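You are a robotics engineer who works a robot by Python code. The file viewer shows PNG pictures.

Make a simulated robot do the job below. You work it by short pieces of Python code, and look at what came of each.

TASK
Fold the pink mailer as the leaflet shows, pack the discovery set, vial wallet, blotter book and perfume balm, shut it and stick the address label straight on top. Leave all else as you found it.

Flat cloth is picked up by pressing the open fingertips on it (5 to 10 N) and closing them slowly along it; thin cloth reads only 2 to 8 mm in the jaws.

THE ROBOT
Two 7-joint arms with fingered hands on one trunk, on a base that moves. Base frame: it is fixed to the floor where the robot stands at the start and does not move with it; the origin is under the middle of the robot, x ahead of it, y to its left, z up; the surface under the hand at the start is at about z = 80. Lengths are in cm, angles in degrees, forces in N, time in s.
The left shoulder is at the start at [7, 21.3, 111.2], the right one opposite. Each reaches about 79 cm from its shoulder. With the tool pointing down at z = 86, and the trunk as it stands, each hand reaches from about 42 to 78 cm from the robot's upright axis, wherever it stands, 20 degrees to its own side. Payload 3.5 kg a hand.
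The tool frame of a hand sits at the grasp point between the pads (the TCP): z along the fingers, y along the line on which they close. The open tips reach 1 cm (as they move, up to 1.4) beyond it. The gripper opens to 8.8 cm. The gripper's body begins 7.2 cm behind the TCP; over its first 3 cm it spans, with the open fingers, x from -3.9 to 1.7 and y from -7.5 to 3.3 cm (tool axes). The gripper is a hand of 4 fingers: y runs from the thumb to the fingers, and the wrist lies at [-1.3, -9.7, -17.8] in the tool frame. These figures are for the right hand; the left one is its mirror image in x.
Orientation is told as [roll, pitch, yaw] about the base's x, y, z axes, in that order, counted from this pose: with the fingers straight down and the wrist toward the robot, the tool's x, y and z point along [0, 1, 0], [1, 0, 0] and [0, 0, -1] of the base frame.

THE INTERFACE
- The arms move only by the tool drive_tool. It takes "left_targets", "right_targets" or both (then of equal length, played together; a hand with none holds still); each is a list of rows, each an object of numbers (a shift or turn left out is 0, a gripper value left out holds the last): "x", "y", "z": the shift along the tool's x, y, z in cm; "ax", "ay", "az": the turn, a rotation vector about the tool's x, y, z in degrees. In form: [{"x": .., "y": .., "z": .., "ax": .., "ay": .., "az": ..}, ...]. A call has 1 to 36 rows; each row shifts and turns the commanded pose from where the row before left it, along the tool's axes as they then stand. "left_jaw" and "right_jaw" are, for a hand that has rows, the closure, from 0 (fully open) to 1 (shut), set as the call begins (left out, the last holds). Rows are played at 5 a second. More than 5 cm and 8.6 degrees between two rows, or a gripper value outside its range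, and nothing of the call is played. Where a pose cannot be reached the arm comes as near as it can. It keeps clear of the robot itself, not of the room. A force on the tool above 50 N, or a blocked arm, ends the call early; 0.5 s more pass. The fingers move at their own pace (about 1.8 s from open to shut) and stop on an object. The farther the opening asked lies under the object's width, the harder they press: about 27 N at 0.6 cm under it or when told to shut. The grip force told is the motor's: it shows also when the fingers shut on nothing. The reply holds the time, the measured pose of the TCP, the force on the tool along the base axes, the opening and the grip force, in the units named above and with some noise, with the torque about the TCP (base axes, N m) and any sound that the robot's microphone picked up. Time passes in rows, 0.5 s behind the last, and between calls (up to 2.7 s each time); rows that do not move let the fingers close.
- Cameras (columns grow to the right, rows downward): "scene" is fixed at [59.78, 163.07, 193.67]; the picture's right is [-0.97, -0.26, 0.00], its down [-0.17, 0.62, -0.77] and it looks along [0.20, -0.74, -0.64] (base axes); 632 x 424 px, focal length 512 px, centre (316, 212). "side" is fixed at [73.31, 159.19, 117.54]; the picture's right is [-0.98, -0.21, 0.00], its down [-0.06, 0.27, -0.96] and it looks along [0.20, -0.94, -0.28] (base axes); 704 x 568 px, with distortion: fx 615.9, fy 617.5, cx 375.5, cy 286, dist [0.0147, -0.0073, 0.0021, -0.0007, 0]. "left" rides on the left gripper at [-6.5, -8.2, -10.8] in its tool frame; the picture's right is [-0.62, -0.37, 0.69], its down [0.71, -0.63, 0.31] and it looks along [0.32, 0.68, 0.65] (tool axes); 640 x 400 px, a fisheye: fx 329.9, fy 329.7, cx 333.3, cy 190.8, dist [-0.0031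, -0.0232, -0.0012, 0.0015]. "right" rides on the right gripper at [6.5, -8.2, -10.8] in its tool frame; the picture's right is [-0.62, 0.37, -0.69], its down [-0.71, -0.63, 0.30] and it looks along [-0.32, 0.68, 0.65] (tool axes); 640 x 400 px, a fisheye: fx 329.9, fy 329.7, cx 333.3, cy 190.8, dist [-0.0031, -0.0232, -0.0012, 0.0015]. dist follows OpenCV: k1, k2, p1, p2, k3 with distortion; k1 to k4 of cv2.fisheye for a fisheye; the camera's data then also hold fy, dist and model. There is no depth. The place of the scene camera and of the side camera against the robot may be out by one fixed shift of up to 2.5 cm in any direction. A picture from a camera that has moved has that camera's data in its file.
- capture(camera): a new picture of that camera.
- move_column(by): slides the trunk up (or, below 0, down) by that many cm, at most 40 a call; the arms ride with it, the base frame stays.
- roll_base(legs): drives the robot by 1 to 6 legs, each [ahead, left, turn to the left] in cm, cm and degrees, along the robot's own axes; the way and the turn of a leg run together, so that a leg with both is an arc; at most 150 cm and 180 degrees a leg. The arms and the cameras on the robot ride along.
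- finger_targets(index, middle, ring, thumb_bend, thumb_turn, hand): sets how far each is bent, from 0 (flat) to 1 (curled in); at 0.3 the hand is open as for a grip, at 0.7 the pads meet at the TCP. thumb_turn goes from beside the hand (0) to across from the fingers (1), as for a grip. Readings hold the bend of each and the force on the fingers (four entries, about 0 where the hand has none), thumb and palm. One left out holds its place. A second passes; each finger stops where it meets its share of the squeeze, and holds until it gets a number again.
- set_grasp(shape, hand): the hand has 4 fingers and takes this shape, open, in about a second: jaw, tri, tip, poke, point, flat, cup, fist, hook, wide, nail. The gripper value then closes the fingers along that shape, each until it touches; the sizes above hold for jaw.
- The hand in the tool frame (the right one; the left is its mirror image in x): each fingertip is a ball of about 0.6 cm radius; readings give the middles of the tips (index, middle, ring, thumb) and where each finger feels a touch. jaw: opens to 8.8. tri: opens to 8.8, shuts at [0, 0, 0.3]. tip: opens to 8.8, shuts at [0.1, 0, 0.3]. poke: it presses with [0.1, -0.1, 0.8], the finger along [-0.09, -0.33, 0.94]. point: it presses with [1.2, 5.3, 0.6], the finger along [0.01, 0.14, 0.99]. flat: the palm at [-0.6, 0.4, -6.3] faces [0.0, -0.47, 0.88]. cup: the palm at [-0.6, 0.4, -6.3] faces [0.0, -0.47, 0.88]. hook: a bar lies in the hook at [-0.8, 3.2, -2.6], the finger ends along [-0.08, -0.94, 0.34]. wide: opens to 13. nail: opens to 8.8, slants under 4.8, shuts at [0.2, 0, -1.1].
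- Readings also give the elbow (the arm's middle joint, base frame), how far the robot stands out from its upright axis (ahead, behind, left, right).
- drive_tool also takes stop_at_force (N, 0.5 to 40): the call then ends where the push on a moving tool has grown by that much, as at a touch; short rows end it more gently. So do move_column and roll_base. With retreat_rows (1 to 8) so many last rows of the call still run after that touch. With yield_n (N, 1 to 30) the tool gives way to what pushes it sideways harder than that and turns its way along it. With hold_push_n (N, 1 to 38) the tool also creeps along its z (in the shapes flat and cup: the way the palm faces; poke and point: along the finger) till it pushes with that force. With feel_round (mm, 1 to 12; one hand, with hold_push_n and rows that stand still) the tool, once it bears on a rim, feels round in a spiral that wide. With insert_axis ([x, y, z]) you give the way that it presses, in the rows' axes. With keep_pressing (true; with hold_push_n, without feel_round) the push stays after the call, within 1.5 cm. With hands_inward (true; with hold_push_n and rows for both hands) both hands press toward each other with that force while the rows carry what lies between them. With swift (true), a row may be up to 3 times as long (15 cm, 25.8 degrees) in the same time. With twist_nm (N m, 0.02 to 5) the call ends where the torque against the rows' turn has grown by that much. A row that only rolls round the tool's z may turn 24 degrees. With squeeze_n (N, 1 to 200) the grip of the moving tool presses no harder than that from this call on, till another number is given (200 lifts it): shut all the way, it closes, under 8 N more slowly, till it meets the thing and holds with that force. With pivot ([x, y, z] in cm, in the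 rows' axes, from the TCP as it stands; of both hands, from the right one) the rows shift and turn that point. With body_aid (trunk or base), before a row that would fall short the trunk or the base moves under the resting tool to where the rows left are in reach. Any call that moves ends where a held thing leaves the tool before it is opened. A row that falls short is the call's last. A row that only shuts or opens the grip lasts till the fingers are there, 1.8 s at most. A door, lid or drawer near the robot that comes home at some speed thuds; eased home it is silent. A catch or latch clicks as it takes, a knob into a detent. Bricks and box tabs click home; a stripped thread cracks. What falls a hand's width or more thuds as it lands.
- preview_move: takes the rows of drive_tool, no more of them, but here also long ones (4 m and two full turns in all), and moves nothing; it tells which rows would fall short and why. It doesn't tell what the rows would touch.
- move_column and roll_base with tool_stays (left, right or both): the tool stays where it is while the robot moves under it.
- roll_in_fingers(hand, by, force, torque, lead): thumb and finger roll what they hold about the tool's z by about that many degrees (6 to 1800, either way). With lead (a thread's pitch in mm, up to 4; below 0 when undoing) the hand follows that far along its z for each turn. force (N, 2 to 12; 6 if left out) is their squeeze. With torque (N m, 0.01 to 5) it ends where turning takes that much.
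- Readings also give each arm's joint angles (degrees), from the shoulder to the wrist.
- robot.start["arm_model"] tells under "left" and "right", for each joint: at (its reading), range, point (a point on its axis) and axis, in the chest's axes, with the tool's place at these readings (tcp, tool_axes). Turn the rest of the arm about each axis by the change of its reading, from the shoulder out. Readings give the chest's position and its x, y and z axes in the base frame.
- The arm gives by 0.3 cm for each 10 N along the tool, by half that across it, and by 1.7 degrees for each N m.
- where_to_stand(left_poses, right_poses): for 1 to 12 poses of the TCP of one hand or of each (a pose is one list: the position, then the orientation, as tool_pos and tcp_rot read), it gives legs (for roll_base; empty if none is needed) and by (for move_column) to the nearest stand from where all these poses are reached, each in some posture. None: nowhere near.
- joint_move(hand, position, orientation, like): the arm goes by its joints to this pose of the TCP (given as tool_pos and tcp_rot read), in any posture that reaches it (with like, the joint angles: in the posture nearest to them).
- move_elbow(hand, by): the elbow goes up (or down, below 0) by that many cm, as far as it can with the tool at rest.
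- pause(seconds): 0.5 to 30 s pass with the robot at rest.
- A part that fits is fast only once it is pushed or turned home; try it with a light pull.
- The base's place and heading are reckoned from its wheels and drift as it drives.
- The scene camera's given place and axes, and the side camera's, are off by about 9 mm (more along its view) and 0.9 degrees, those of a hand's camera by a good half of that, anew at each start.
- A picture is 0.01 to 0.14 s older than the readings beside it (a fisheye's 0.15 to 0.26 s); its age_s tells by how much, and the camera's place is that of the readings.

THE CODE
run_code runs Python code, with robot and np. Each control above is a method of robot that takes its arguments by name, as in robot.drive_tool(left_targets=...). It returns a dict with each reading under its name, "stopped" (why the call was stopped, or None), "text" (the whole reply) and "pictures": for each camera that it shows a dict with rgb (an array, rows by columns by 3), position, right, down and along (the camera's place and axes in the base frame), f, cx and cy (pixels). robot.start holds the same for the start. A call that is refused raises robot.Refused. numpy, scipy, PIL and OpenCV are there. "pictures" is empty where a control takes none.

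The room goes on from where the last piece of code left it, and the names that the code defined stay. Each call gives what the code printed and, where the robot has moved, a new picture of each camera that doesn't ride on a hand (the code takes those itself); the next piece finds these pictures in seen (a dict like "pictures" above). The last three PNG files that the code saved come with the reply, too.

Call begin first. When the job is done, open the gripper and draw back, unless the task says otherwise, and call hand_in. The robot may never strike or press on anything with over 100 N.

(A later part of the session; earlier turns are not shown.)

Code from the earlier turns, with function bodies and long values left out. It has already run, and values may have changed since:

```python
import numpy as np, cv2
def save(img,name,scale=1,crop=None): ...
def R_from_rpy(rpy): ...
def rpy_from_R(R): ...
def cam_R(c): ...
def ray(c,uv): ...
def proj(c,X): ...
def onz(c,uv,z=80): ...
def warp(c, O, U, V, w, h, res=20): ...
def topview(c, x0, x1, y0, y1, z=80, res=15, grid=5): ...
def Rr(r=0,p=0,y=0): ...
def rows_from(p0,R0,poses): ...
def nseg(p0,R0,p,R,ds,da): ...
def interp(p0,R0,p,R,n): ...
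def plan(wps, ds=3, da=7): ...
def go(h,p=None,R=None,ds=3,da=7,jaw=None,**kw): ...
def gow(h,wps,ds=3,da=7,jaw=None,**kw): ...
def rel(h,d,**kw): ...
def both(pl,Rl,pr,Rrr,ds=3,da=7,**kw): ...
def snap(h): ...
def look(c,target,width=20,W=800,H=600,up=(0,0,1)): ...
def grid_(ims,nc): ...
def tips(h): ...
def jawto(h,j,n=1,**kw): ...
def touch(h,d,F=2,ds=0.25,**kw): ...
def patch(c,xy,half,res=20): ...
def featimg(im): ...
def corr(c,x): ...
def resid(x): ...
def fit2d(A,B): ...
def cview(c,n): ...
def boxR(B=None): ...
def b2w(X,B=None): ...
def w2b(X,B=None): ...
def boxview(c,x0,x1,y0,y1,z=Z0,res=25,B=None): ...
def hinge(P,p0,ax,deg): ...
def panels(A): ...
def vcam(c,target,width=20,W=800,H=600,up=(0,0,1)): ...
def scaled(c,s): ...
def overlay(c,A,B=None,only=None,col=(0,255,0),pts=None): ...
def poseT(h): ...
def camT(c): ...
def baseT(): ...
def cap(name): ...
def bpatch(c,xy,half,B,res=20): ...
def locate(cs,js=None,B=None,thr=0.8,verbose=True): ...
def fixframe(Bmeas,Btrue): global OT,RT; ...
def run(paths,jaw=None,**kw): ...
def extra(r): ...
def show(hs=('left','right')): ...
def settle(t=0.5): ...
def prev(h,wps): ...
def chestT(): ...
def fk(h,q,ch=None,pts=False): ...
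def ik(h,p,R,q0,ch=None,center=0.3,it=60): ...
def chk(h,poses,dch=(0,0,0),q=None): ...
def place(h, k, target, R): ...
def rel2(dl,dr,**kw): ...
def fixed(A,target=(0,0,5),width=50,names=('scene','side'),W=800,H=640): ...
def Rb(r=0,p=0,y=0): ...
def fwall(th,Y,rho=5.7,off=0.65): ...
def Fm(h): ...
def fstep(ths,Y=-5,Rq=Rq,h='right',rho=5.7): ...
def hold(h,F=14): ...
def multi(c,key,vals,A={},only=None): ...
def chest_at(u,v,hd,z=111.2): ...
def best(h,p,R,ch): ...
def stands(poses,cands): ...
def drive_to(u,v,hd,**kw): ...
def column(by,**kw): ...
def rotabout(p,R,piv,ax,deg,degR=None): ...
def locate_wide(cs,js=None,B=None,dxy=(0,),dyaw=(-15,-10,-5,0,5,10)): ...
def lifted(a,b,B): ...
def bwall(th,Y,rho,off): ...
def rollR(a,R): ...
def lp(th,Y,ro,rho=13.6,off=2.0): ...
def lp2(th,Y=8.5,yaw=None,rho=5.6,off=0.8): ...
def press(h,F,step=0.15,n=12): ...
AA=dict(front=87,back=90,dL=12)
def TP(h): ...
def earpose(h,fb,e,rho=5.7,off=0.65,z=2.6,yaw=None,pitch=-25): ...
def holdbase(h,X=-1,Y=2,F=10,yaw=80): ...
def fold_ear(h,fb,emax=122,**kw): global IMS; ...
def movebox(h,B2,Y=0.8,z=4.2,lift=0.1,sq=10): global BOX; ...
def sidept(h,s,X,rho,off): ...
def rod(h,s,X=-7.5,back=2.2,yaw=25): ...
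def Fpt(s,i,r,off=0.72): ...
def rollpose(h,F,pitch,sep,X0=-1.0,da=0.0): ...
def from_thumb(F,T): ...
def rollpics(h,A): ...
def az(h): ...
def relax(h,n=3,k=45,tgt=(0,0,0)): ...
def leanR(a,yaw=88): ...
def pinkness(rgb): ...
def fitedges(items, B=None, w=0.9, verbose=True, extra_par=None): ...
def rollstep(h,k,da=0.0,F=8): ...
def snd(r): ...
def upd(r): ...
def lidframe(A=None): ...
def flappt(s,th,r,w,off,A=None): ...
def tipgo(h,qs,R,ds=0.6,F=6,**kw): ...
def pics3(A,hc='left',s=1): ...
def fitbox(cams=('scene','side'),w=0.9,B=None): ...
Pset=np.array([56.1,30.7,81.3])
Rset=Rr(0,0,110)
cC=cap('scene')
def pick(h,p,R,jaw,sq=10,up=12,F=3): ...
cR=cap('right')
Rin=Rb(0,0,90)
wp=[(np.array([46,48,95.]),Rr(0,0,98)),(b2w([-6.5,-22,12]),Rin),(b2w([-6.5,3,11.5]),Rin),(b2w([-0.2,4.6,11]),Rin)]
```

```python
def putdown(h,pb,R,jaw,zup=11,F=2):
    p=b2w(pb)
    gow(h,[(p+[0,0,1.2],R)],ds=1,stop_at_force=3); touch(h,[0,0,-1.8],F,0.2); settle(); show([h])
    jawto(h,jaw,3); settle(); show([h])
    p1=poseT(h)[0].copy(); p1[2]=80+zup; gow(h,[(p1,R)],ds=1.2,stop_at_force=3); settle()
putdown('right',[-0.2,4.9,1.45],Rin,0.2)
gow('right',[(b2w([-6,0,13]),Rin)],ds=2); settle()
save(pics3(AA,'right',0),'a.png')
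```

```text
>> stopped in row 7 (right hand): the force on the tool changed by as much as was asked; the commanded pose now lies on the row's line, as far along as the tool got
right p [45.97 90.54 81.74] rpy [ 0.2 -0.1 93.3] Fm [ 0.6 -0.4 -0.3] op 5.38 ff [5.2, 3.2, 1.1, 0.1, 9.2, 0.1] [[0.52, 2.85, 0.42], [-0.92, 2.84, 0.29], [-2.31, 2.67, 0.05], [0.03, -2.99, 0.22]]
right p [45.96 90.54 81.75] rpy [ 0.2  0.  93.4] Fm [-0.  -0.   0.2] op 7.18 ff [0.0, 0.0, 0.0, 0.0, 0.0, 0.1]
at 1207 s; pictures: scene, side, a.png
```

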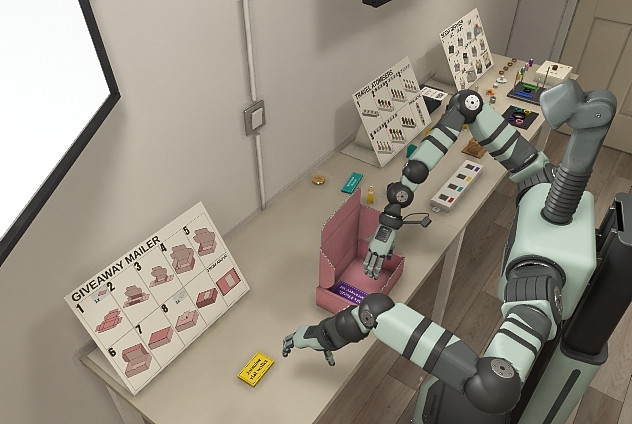

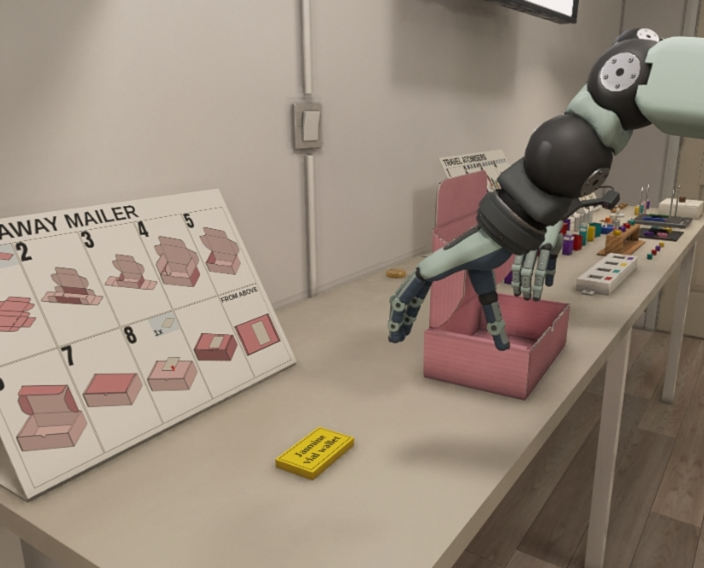

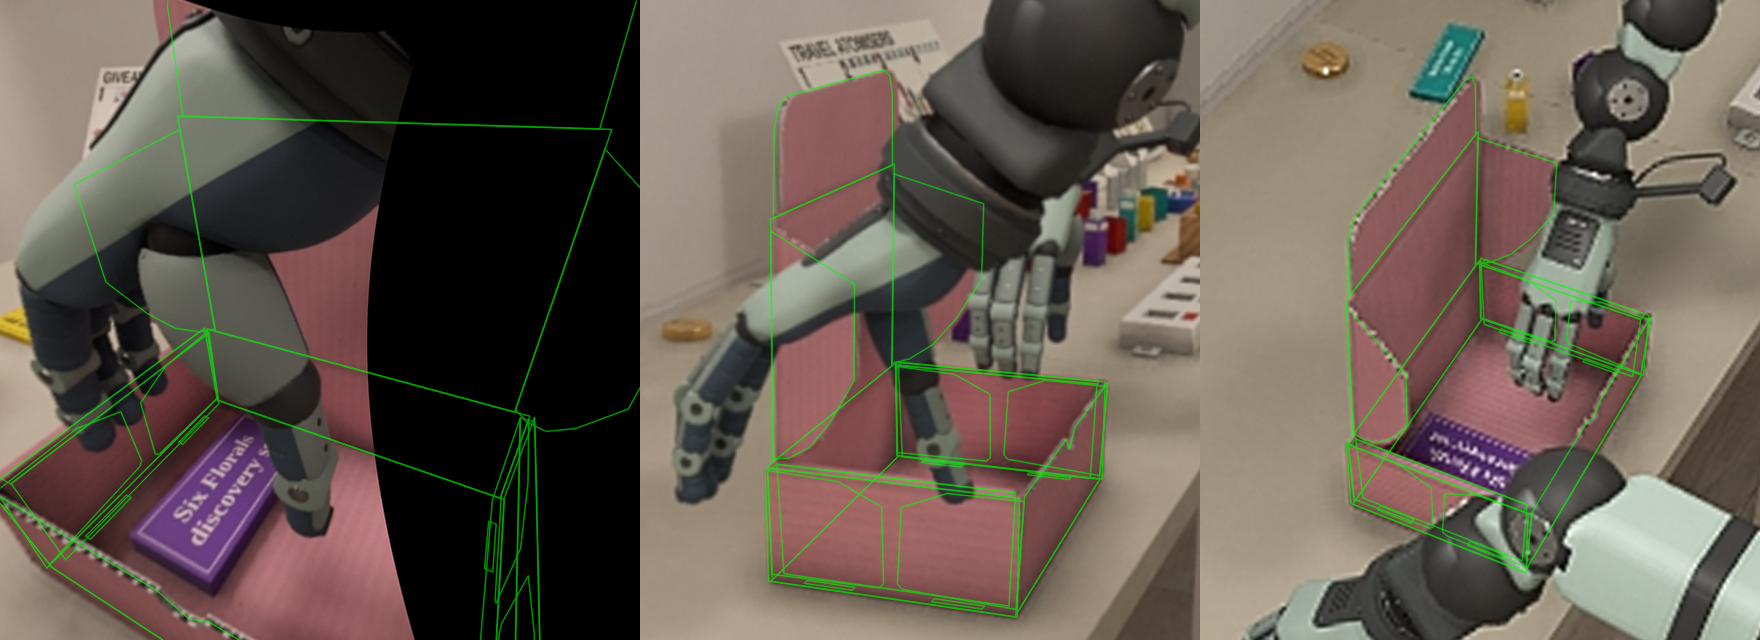

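```python
gow('right',[(b2w([-7,-22,16]),Rb(0,0,80)),(b2w([-5,-36,18]),Rb(0,0,40))],ds=3)
Pw=np.array([53.3,123.3,81.05]); Rw=Rr(0,0,3); Pin=b2w([0,-5.4,1.5]); RinL=Rb(0,0,-90)
stands([('left',Pw,Rw),('left',Pw+[0,0,12],Rw),('left',b2w([-6.5,20,12]),RinL),('left',Pin,RinL),('left',Pin+[0,0,10],RinL)],[(u,v,hd) for u in (-4,0) for v in (85,92,100) for hd in (-15,-8,0)])
```

```text
(-4, 85, -15)  l:43 l:16 l:17 l:49 l:45
(-4, 85, -8)  l:45 l:21 l:29 l:46 l:49
(-4, 85, 0)  l:53 l:34 l:34 l:34 l:36
(-4, 92, -15)  l:40 l:14 l:20 l:46 l:48
(-4, 92, -8)  l:43 l:25 l:25 l:35 l:37
(-4, 92, 0)  l:50 l:35 l:31 l:22 l:24
(-4, 100, -15)  l:34 l:21 l:19 l:31 l:34
(-4, 100, -8)  l:39 l:31 l:25 l:20 l:22
(-4, 100, 0)  l:47 l:38 l:32 l: 5 l: 8
(0, 85, -15)  l:39 l:13 l:14 l:39 l:35
(0, 85, -8)  l:42 l:17 l:19 l:46 l:42
(0, 85, 0)  l:46 l:26 l:25 l:38 l:40
(0, 92, -15)  l:31 l:10 l:10 l:47 l:43
(0, 92, -8)  l:35 l:17 l:15 l:38 l:40
(0, 92, 0)  l:41 l:30 l:21 l:26 l:28
(0, 100, -15)  l:26 l:16 l:10 l:34 l:36
(0, 100, -8)  l:31 l:25 l:16 l:23 l:26
(0, 100, 0)  l:36 l:32 l:23 l:11 l:13
at 1210 s; pictures: scene, side
```

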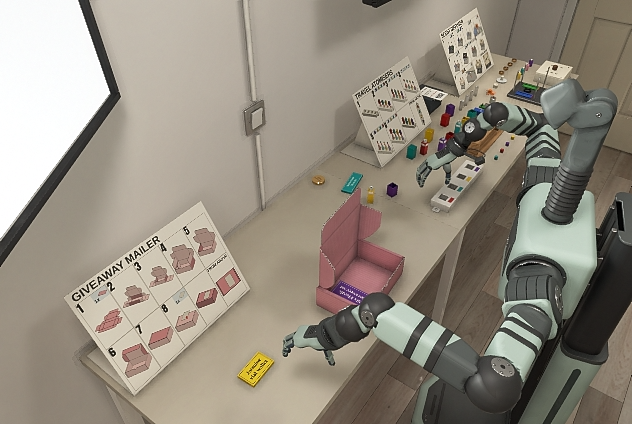

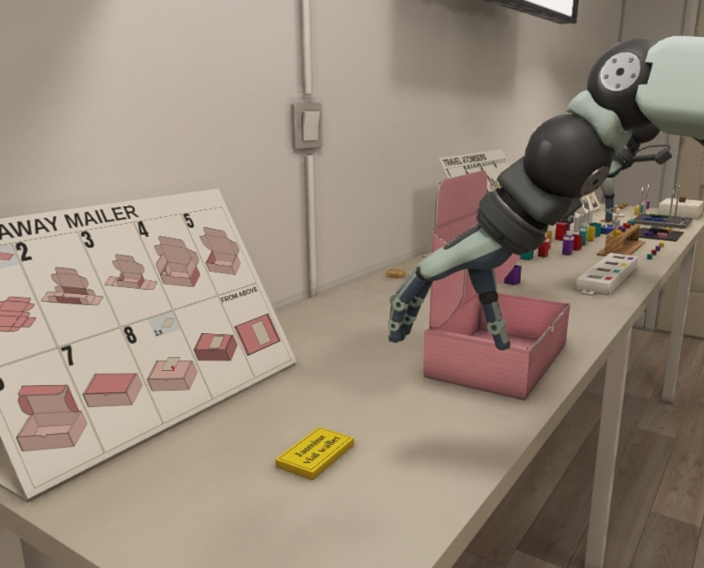

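```python
drive_to(-4,85,0)
gow('left',[(np.array([51.5,123.5,91.]),Rw)],jaw=0.1); settle(); show()
cL=cap('left')
save(np.hstack([topview(cL,46,61,116,131,81.2,40),topview(cap('scene'),46,61,116,131,81.2,40)]),'a.png')
```

```text
base [-3.59 85.15 -0.31]
left p [ 51.64 123.39  90.84] rpy [0.2 0.  3. ] Fm [-0.3 -0.3  0. ] op 7.9 ff [0.0, 0.1, 0.0, 0.0, 0.0, 0.0] 
right p [32.4  55.12 97.99] rpy [-0.4 -0.3 27.8] Fm [ 0.3 -0.4  0.2] op 7.18 ff [0.0, 0.1, 0.1, 0.2, 0.1, 0.0]
at 1215 s; pictures: scene, side, a.png
```

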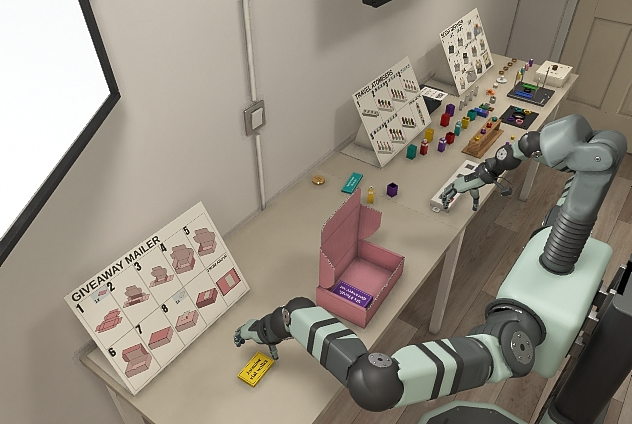

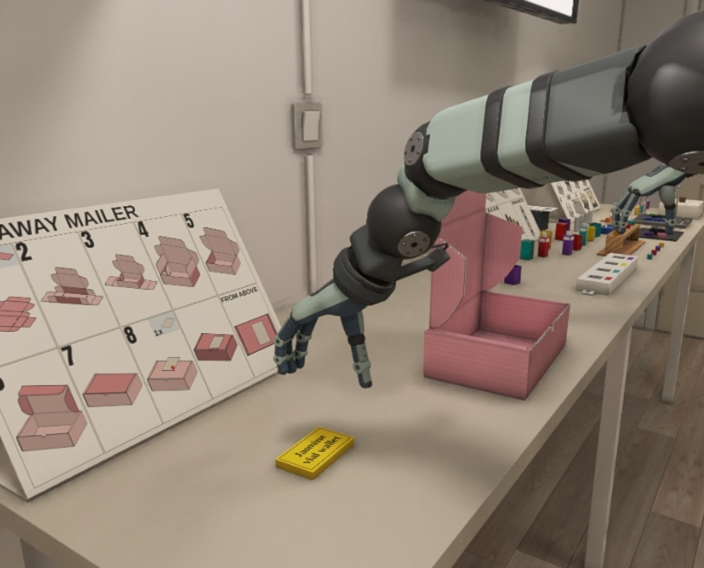

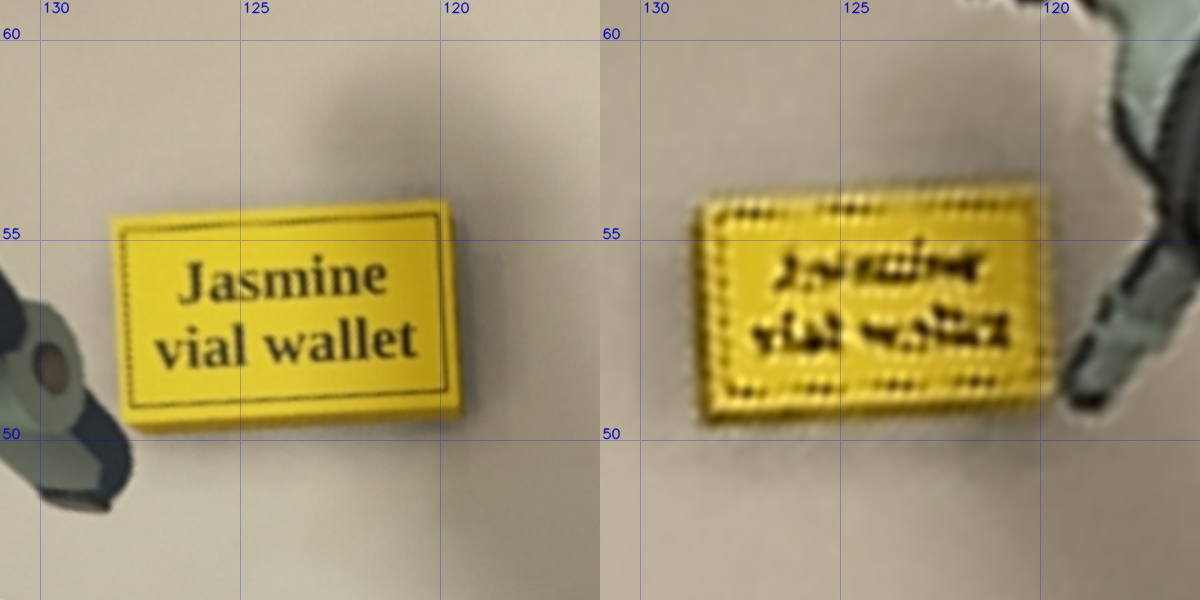

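```python
pick('left',[53.25,123.3,81.1],Rw,0.18,up=12)
cL=cap('left'); save(np.hstack([cL['rgb'],look(cap('scene'),poseT('left')[0],20,400,400),look(cap('side'),poseT('left')[0],20,400,400)]),'a.png',1.2)
```

```text
left p [ 53.13 123.18  81.11] rpy [-0.4 -0.2  2.9] Fm [-0.3 -0.  -0.1] op 7.34 ff [0.0, 0.0, 0.0, 0.1, 0.1, 0.1] 
left p [ 53.16 123.32  81.19] rpy [-0.3 -0.2  2.8] Fm [ 0.4  0.1 -0.2] op 4.63 ff [5.6, 2.5, 1.7, 0.0, 9.9, 0.0] [[-0.44, 2.47, 0.36], [0.94, 2.57, 0.26], [2.32, 2.45, 0.07], [-0.08, -2.66, 0.29]]
left p [ 53.15 123.29  82.61] rpy [-0.4 -0.2  2.8] Fm [ 0.1 -0.1 -0. ] op 4.62 ff [5.5, 2.2, 1.9, 0.0, 9.8, 0.0] [[-0.56, 2.53, 0.32], [0.91, 2.46, 0.28], [2.3, 2.53, 0.12], [-0.07, -2.71, 0.21]]
left p [ 53.26 123.25  93.19] rpy [-0.4 -0.2  2.8] Fm [-0.1  0.2 -0.3] op 4.62 ff [5.5, 2.3, 1.8, 0.0, 9.7, 0.1] [[-0.49, 2.46, 0.31], [0.89, 2.55, 0.37], [2.3, 2.56, 0.08], [0.03, -2.66, 0.2]]
at 1225 s; pictures: scene, side, a.png
```

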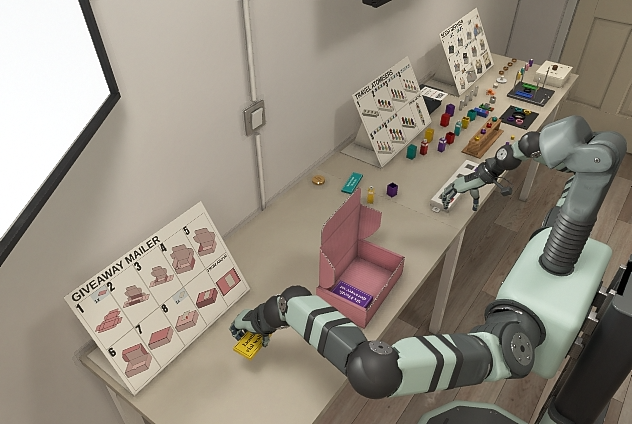

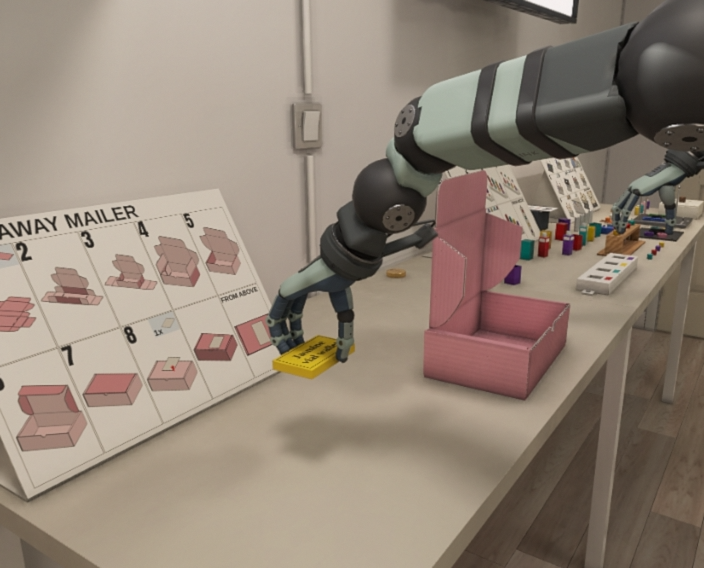

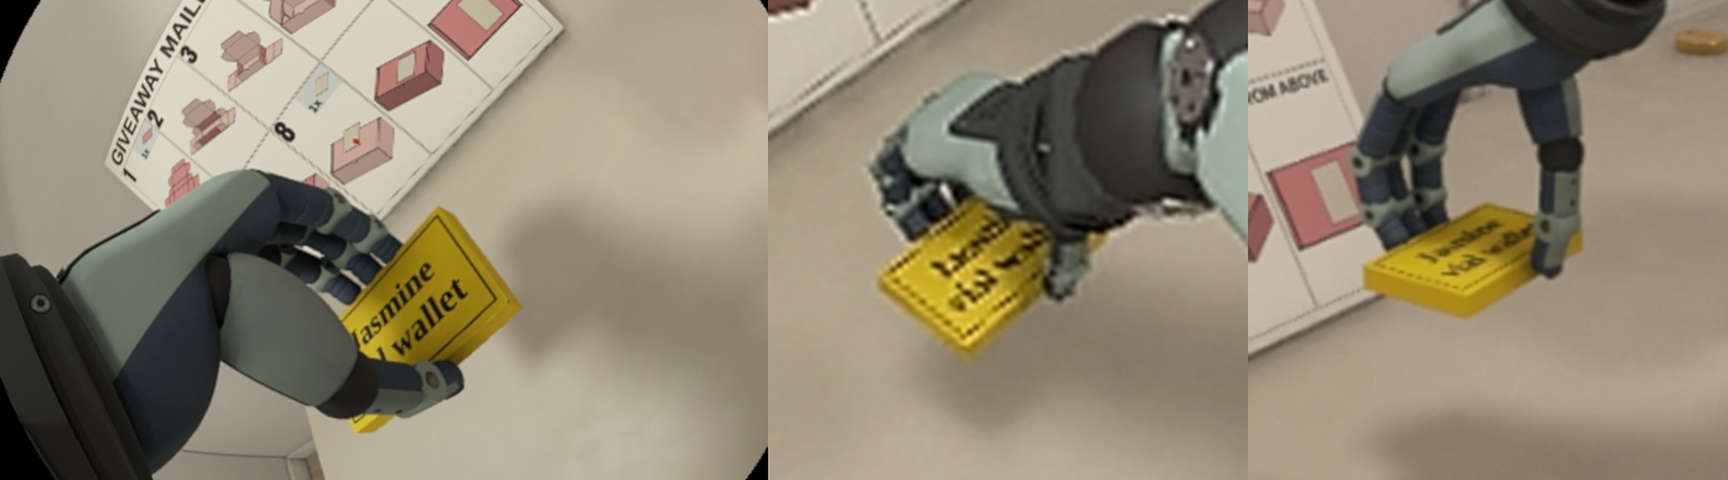

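```python
wp=[(np.array([45,116,93.]),Rr(0,0,-55)),(b2w([-6.5,21,12]),RinL),(b2w([-6.5,-3,11.5]),RinL),(b2w([0,-5.6,11]),RinL)]
if prev('left',wp+[(b2w([0,-5.6,1.5]),RinL)]):
    gow('left',wp,ds=2); settle(); show(['left'])
    i1=pics3(AA,'left',0)
    putdown('left',[0,-5.6,1.55],RinL,0.28)
    gow('left',[(b2w([-6,0,13]),RinL)],ds=2); settle()
    save(np.vstack([i1,pics3(AA,'left',0)]),'a.png')
```

```text
PREV every row is in reach
left p [47.16 80.   90.87] rpy [  0.    0.  -86.4] Fm [ 0.  -0.1 -0.5] op 4.6 ff [5.4, 2.6, 1.7, 0.1, 9.5, 0.0] [[-0.4, 2.55, 0.31], [0.94, 2.54, 0.28], [2.25, 2.38, 0.06], [0.05, -2.8, 0.2]]
  >> stopped in row 9 (left hand): the force on the tool changed by as much as was asked; the commanded pose now lies on the row's line, as far along as the tool got
left p [46.91 79.94 81.47] rpy [  0.1   0.  -86.4] Fm [-0.4  0.3  0.4] op 4.66 ff [5.3, 2.5, 1.3, 0.0, 9.4, 0.0] [[-0.43, 2.35, 0.3], [0.9, 2.45, 0.41], [2.32, 2.38, 0.12], [-0.01, -2.79, 0.32]]
left p [46.98 80.12 81.32] rpy [  0.1   0.  -86.5] Fm [-0.1  0.2 -0.3] op 6.45 ff [0.1, 0.1, 0.0, 0.1, 0.1, 0.0]
at 1248 s; pictures: scene, side, a.png
```

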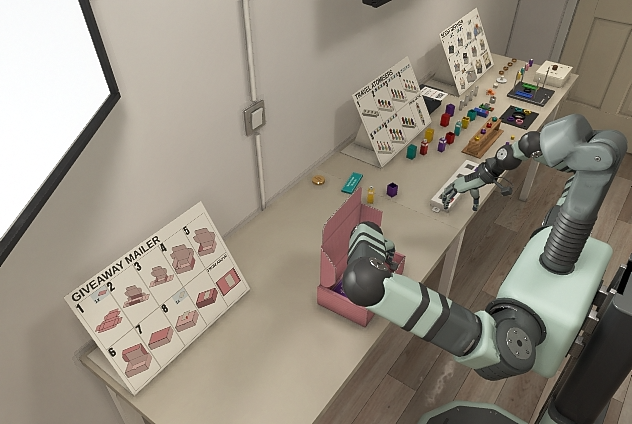

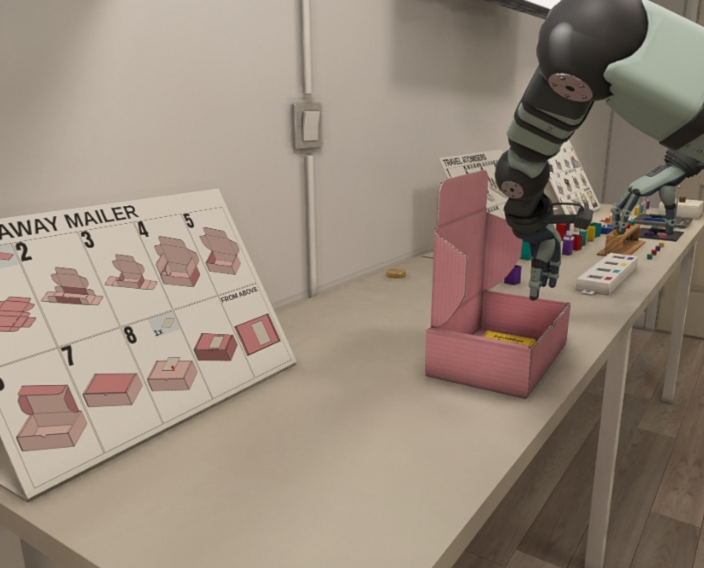

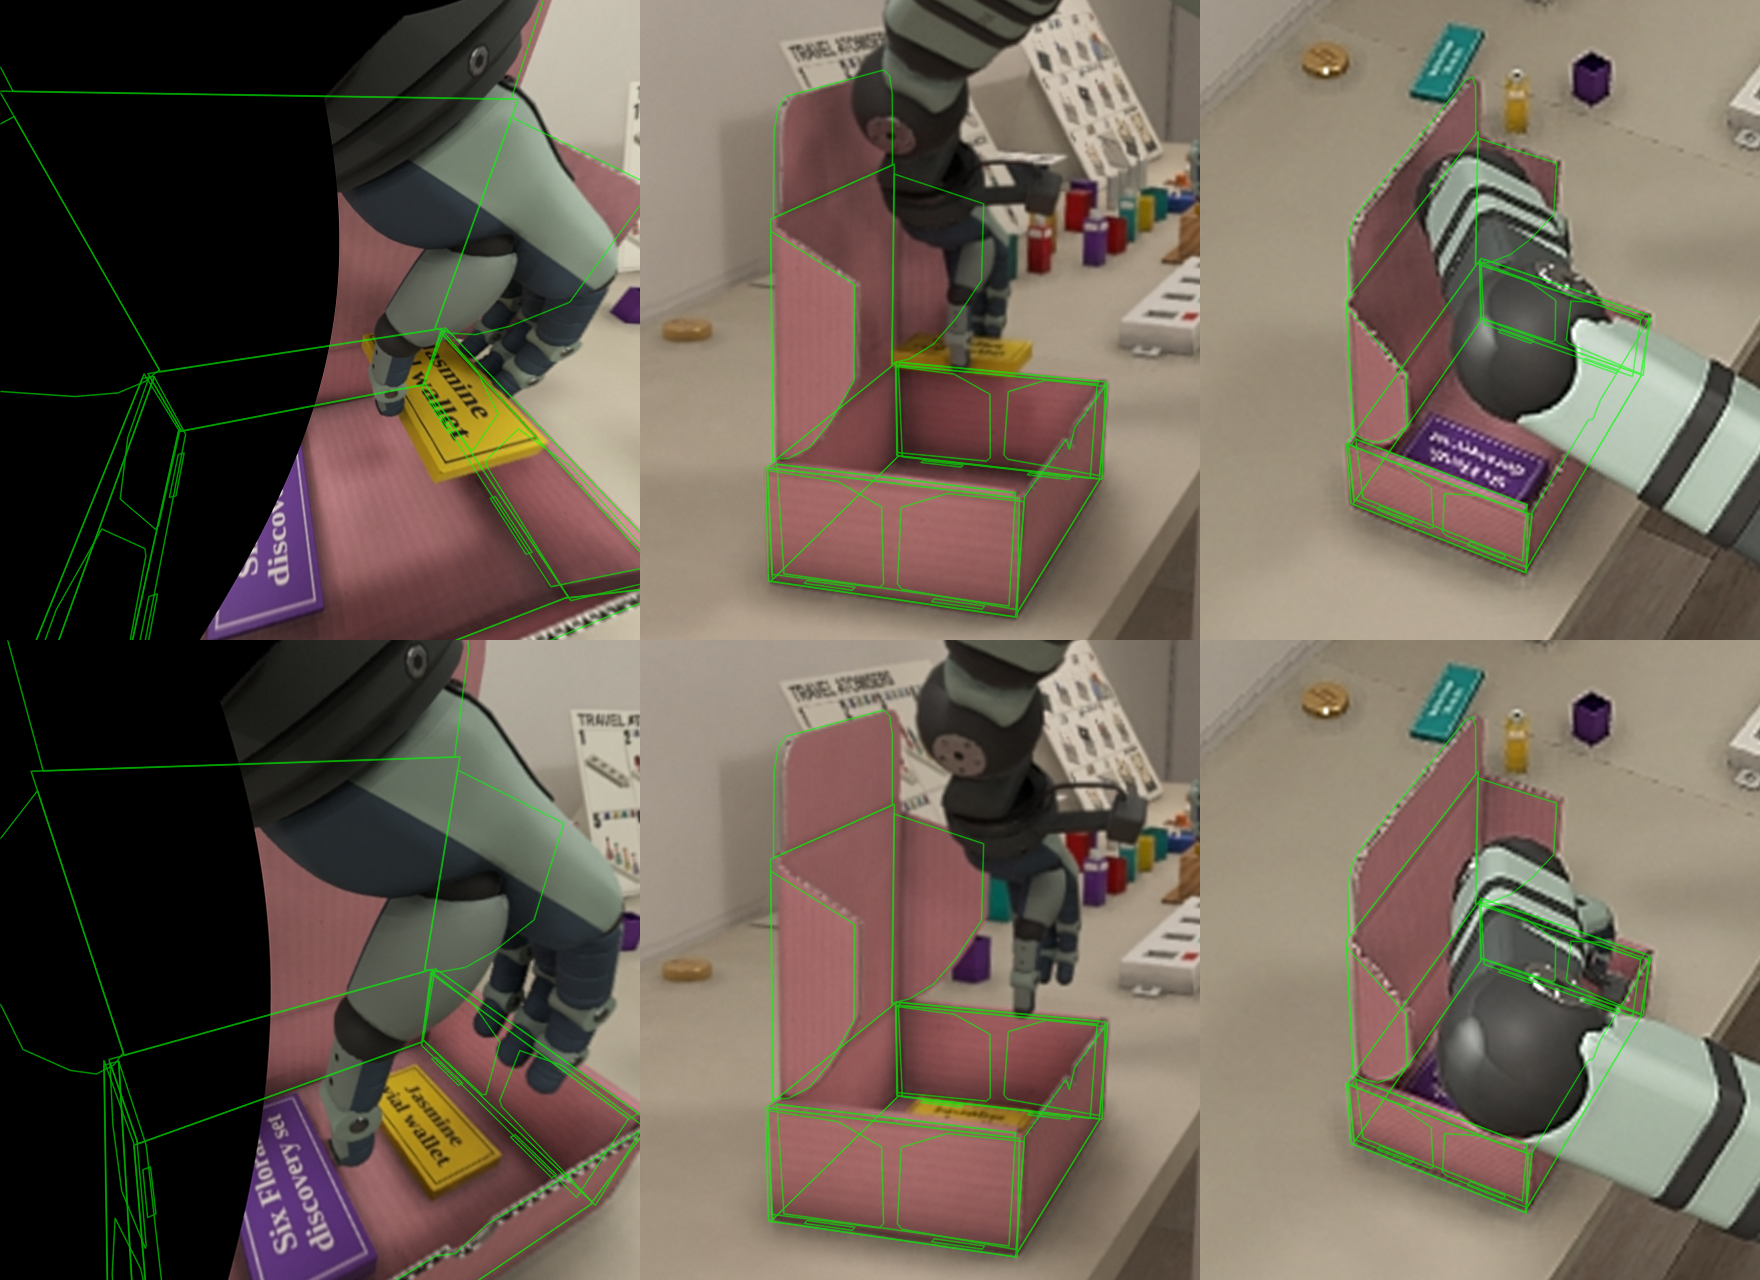

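```python
gow('left',[(b2w([-7,20,16]),Rb(0,0,-70)),(b2w([-9,32,18]),Rb(0,0,-20))],ds=3); settle()
BOX=fitbox()
cC=cap('scene'); cS=cap('side')
for z in (86,87,88): print(z,proj(cC,[[64.9,49.7,z]]).round(1))
save(np.hstack([overlay(vcam(cC,[65,49.6,84],14,500,500),{},only=['none'],pts=[[64.9,49.7,z] for z in range(80,92,2)]),pics3(AA,'left',0)[70:570,640:]]),'a.png')
Pb=np.array([75.7,45.0,81.0]); Rbk=Rr(0,0,12); Pt=np.array([86.7,50.6,81.15])
stands([('right',Pb,Rbk),('right',Pb+[0,0,13],Rbk),('right',Pt,Rr(0,0,30)),('right',Pt+[0,0,13],Rr(0,0,30)),('right',b2w([0,4.9,3.5]),Rin),('right',b2w([-6.5,-10,12]),Rin),('right',b2w([0,0,3]),Rb(0,0,10))],[(u,v,hd) for u in (0,3) for v in (55,62,70) for hd in (15,30,45,60)])
```

```text
fit [46.67 85.27  3.29] n 105 med 0.059
86 [[371.4 189.1]]
87 [[371.6 186.8]]
88 [[371.8 184.5]]
(0, 55, 15)  r:43 r:44 r:X8 r:X7 r:X5 r:36 r:X1
(0, 55, 30)  r:60 r:41 r:X4 r:X3 r:26 r:30 r:10
(0, 55, 45)  r:42 r:15 r:X1 r:15 r:52 r:16 r:23
(0, 55, 60)  r:40 r:26 r:25 r:31 r:43 r: 5 r:23
(0, 62, 15)  r:46 r:52 r:X8 r:X7 r:17 r:33 r: 5
(0, 62, 30)  r:58 r:36 r:X4 r:X3 r:41 r:19 r:19
(0, 62, 45)  r:45 r:15 r:X2 r: 9 r:44 r: 7 r:24
(0, 62, 60)  r:36 r:24 r:X0 r:27 r:30 r:X3 r:18
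(0, 70, 15)  r:42 r:50 r:X8 r:X7 r:33 r:23 r:16
(0, 70, 30)  r:56 r:31 r:X5 r:X4 r:44 r:10 r:26
(0, 70, 45)  r:49 r:19 r:X3 r:X2 r:30 r:X1 r:16
(0, 70, 60)  r:34 r:22 r:X3 r:X1 r:20 r:X5 r: 4
(3, 55, 15)  r:48 r:48 r:X6 r:X5 r:X1 r:36 r:X1
(3, 55, 30)  r:55 r:35 r:X2 r:X0 r:27 r:25 r: 9
(3, 55, 45)  r:41 r:12 r:37 r:45 r:51 r:11 r:21
(3, 55, 60)  r:36 r:26 r:41 r:13 r:38 r:X1 r:21
(3, 62, 15)  r:56 r:48 r:X5 r:X4 r:18 r:27 r: 8
(3, 62, 30)  r:51 r:28 r:X1 r: 9 r:41 r:13 r:16
(3, 62, 45)  r:45 r:15 r:34 r:41 r:38 r: 1 r:22
(3, 62, 60)  r:31 r:19 r:34 r:17 r:25 r:X7 r:15
(3, 70, 15)  r:58 r:46 r:X6 r:X4 r:34 r:17 r:14
(3, 70, 30)  r:47 r:20 r:X2 r:X1 r:38 r: 4 r:23
(3, 70, 45)  r:45 r:24 r: 9 r:31 r:25 r:X5 r:12
(3, 70, 60)  r:29 r:16 r:20 r:16 r:14 r:X9 r:X1
at 1252 s; pictures: scene, side, a.png
```

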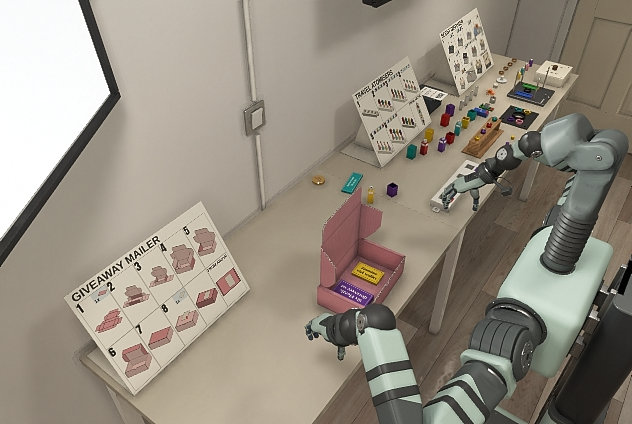

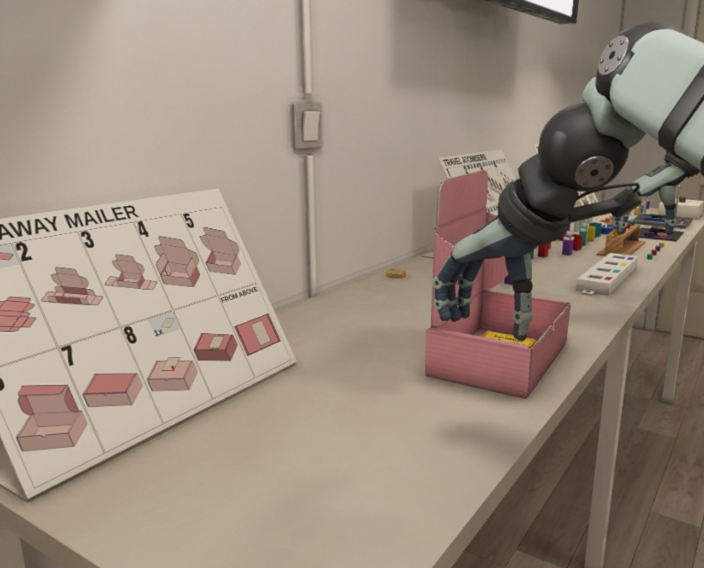

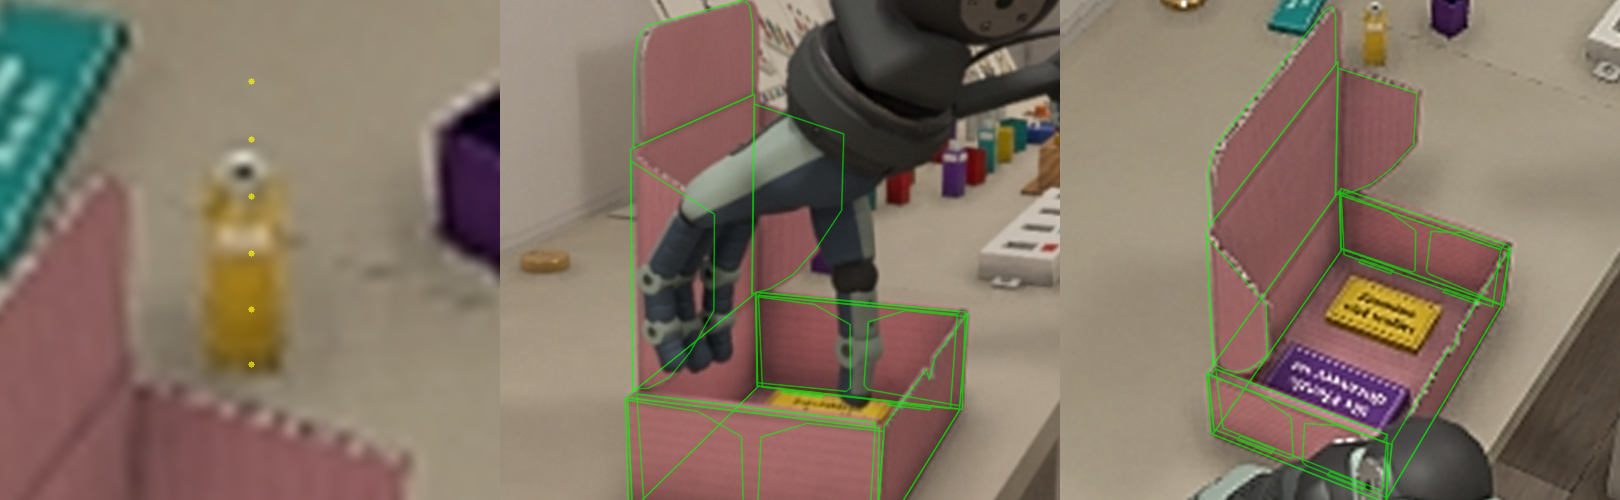

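```python
column(14); drive_to(0,65,20); show()
gow('right',[(np.array([55,45,111.]),Rr(0,0,25))],jaw=0.3)
column(-14); show()
if prev('right',[(Pb+[-2,0,14],Rbk),(Pb,Rbk)]):
    gow('right',[(Pb+[-2,0,14],Rbk)]); settle(); show()
cR=cap('right')
save(np.hstack([topview(cR,60,92,34,58,80.9,26),topview(cap('scene'),60,92,34,58,80.9,26)]),'a.png'); save(cR['rgb'],'b.png',1.5)
```

```text
base [ 0.02 64.67 20.19]
left p [ 25.54 108.68 112.02] rpy [0.  0.  4.1] F [ 0.4 -0.3 -0.3] op 6.41 ff [0.0, 0.0, 0.0, 0.0, 0.0, 0.0] 
right p [ 44.27  49.71 111.83] rpy [-0.5 -0.2 48.5] F [ 0.2 -0.7 -0.4] op 7.18 ff [0.0, 0.0, 0.0, 0.0, 0.0, 0.0] 
left p [ 25.54 108.69  97.98] rpy [0.  0.  4.1] F [ 0.4 -0.   0.5] op 6.41 ff [0.0, 0.0, 0.1, 0.0, 0.1, 0.0] 
right p [55.01 44.94 97.29] rpy [-0.  -0.1 25. ] F [-0.5  0.  -0.6] op 6.39 ff [0.0, 0.1, 0.1, 0.1, 0.0, 0.0] 
PREV every row is in reach
left p [ 25.53 108.8   98.03] rpy [0.  0.  4.1] Fm [ 0.2 -0.3  0.2] op 6.41 ff [0.0, 0.0, 0.0, 0.0, 0.1, 0.0] 
right p [73.64 44.99 94.82] rpy [ 0.   0.  12.1] Fm [ 0.1 -0.2 -0.2] op 6.39 ff [0.0, 0.1, 0.0, 0.0, 0.1, 0.0]
at 1264 s; pictures: scene, side, a.png, b.png
```

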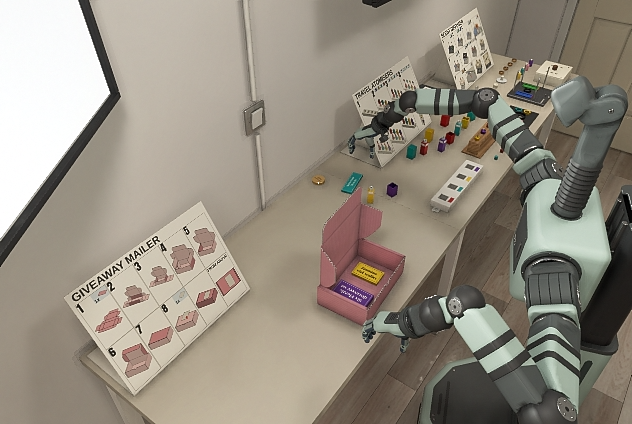

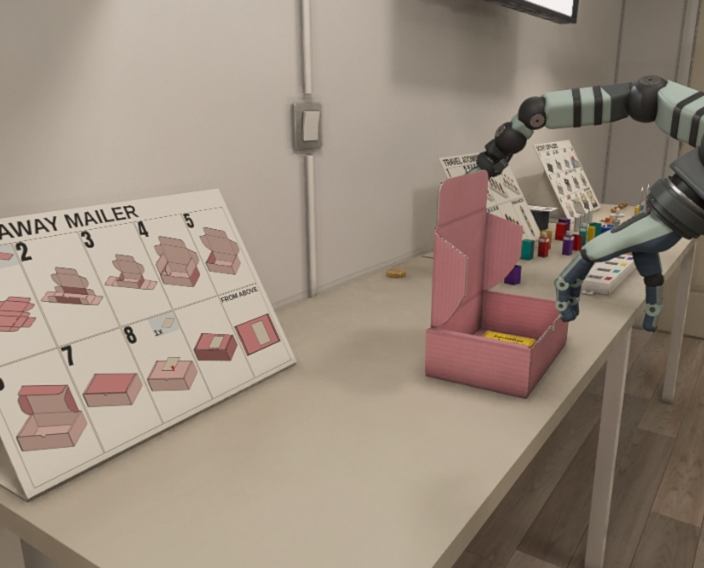

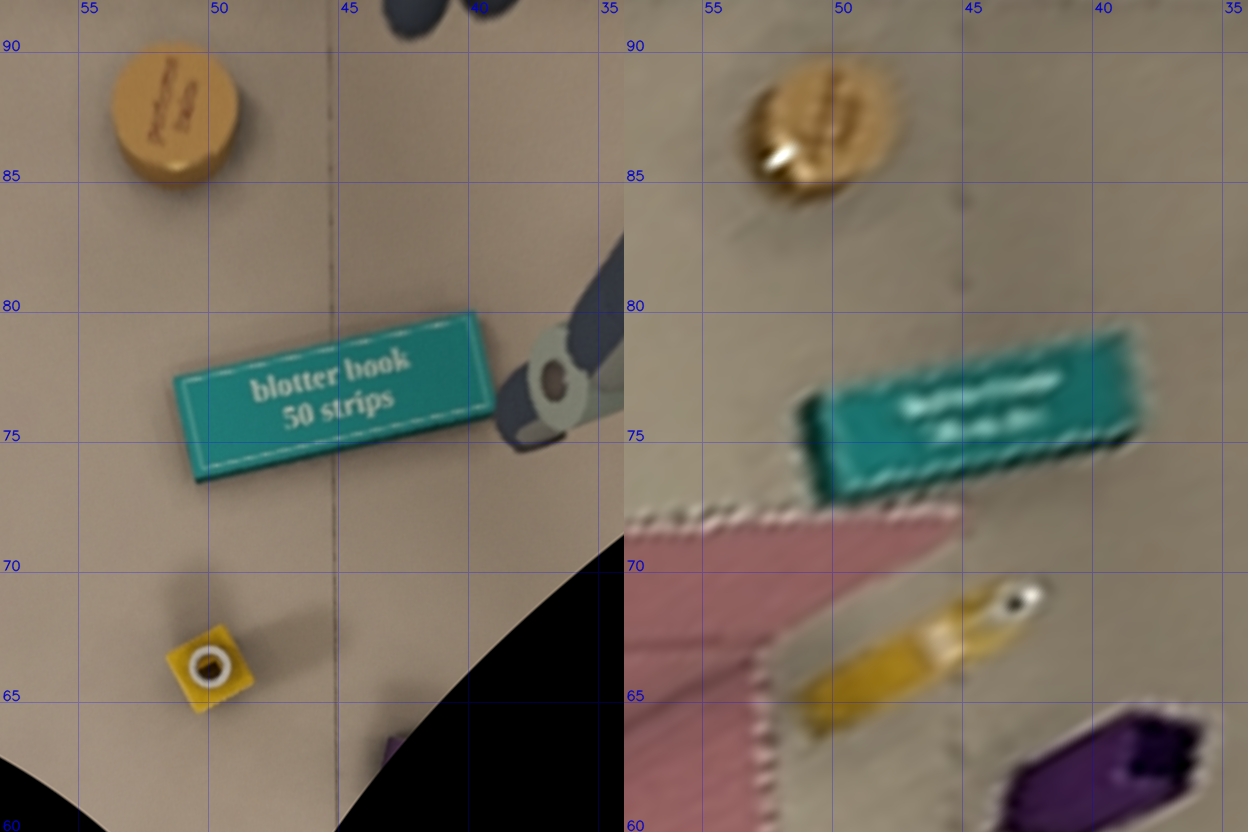

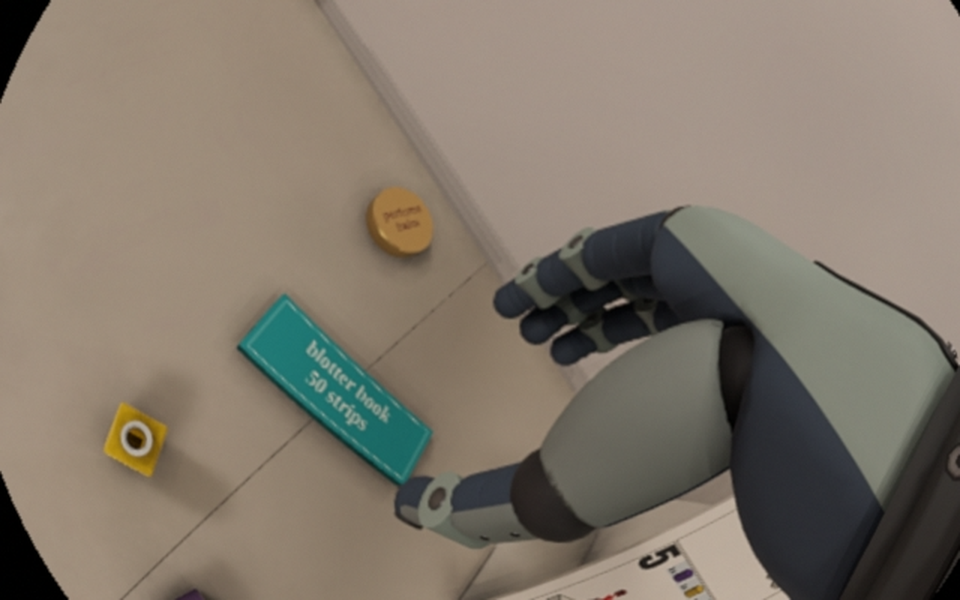

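```python
h='right'; p=np.array([76.7,45.55,81.5]); Rbk=Rr(0,-0.5,12.2)
gow(h,[(p+[0,0,8],Rbk)],jaw=0.36,ds=2); gow(h,[(p,Rbk)],ds=0.8,stop_at_force=3); settle(); show([h]); 
i1=look(cap('scene'),[70,47,85],24,500,500); i2=cap('right')['rgb']
touch(h,[0,0,-0.8],1.5,0.1); settle(); show([h])
save(np.hstack([i1[:400],i2]),'a.png',1.4)
```

```text
right p [76.73 45.47 81.46] rpy [-0.1 -0.6 12.2] Fm [0.4 0.2 0.1] op 5.89 ff [0.0, 0.0, 0.0, 0.0, 0.0, 0.0] 
  >> stopped in row 6 (right hand): the force on the tool changed by as much as was asked; the commanded pose now lies on the row's line, as far along as the tool got
right p [76.69 45.49 80.96] rpy [-0.1 -0.6 12.2] Fm [0.2 0.4 0.5] op 5.92 ff [0.0, 0.1, 0.0, 0.0, 0.0, 0.1]
at 1272 s; pictures: scene, side, a.png
```

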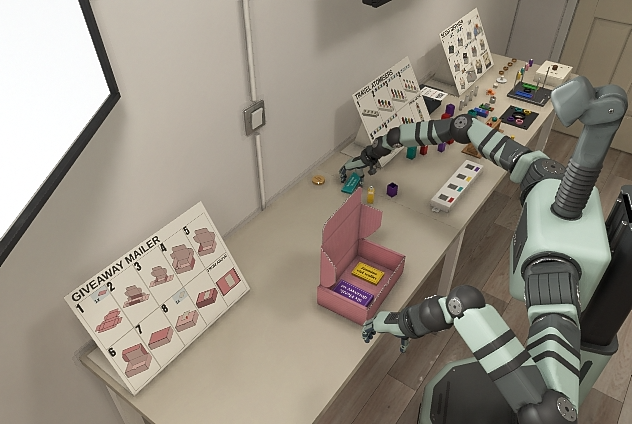

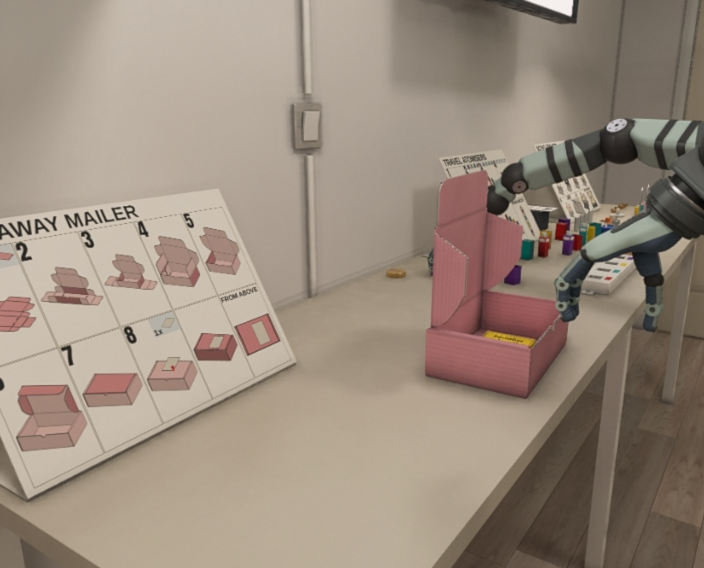

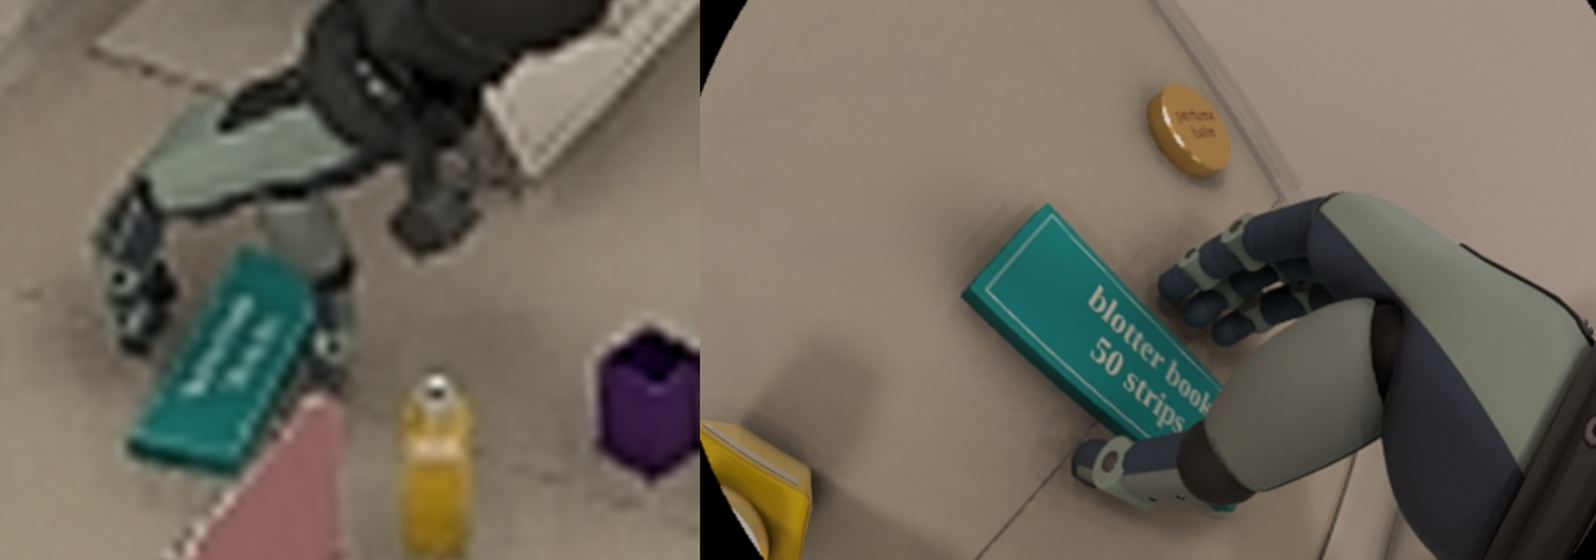

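```python
jawto(h,1.0,1,squeeze_n=9); settle(); show([h])
rel(h,[0,0,1.5],ds=0.4); settle(); show([h])
save(np.hstack([look(cap('scene'),[72,46,84],20,500,400),cap('right')['rgb']]),'a.png',1.4)
```

```text
right p [76.67 45.49 80.98] rpy [-0.1 -0.6 12.2] Fm [0.  0.3 0.7] op 3.22 ff [6.2, 1.4, 1.3, 0.1, 8.3, 0.1] [[0.54, 1.57, 0.53], [-0.79, 1.56, 0.32], [-2.27, 1.5, 0.07], [-0.01, -2.5, 0.29]]
right p [76.53 45.56 82.45] rpy [-0.1 -0.6 12.2] Fm [-0.  -0.1 -0.4] op 3.17 ff [6.2, 2.2, 0.9, 0.0, 9.5, 0.0] [[0.52, 1.54, 0.46], [-0.88, 1.46, 0.29], [-2.28, 1.4, 0.15], [0.04, -2.55, 0.27]]
at 1276 s; pictures: scene, side, a.png
```

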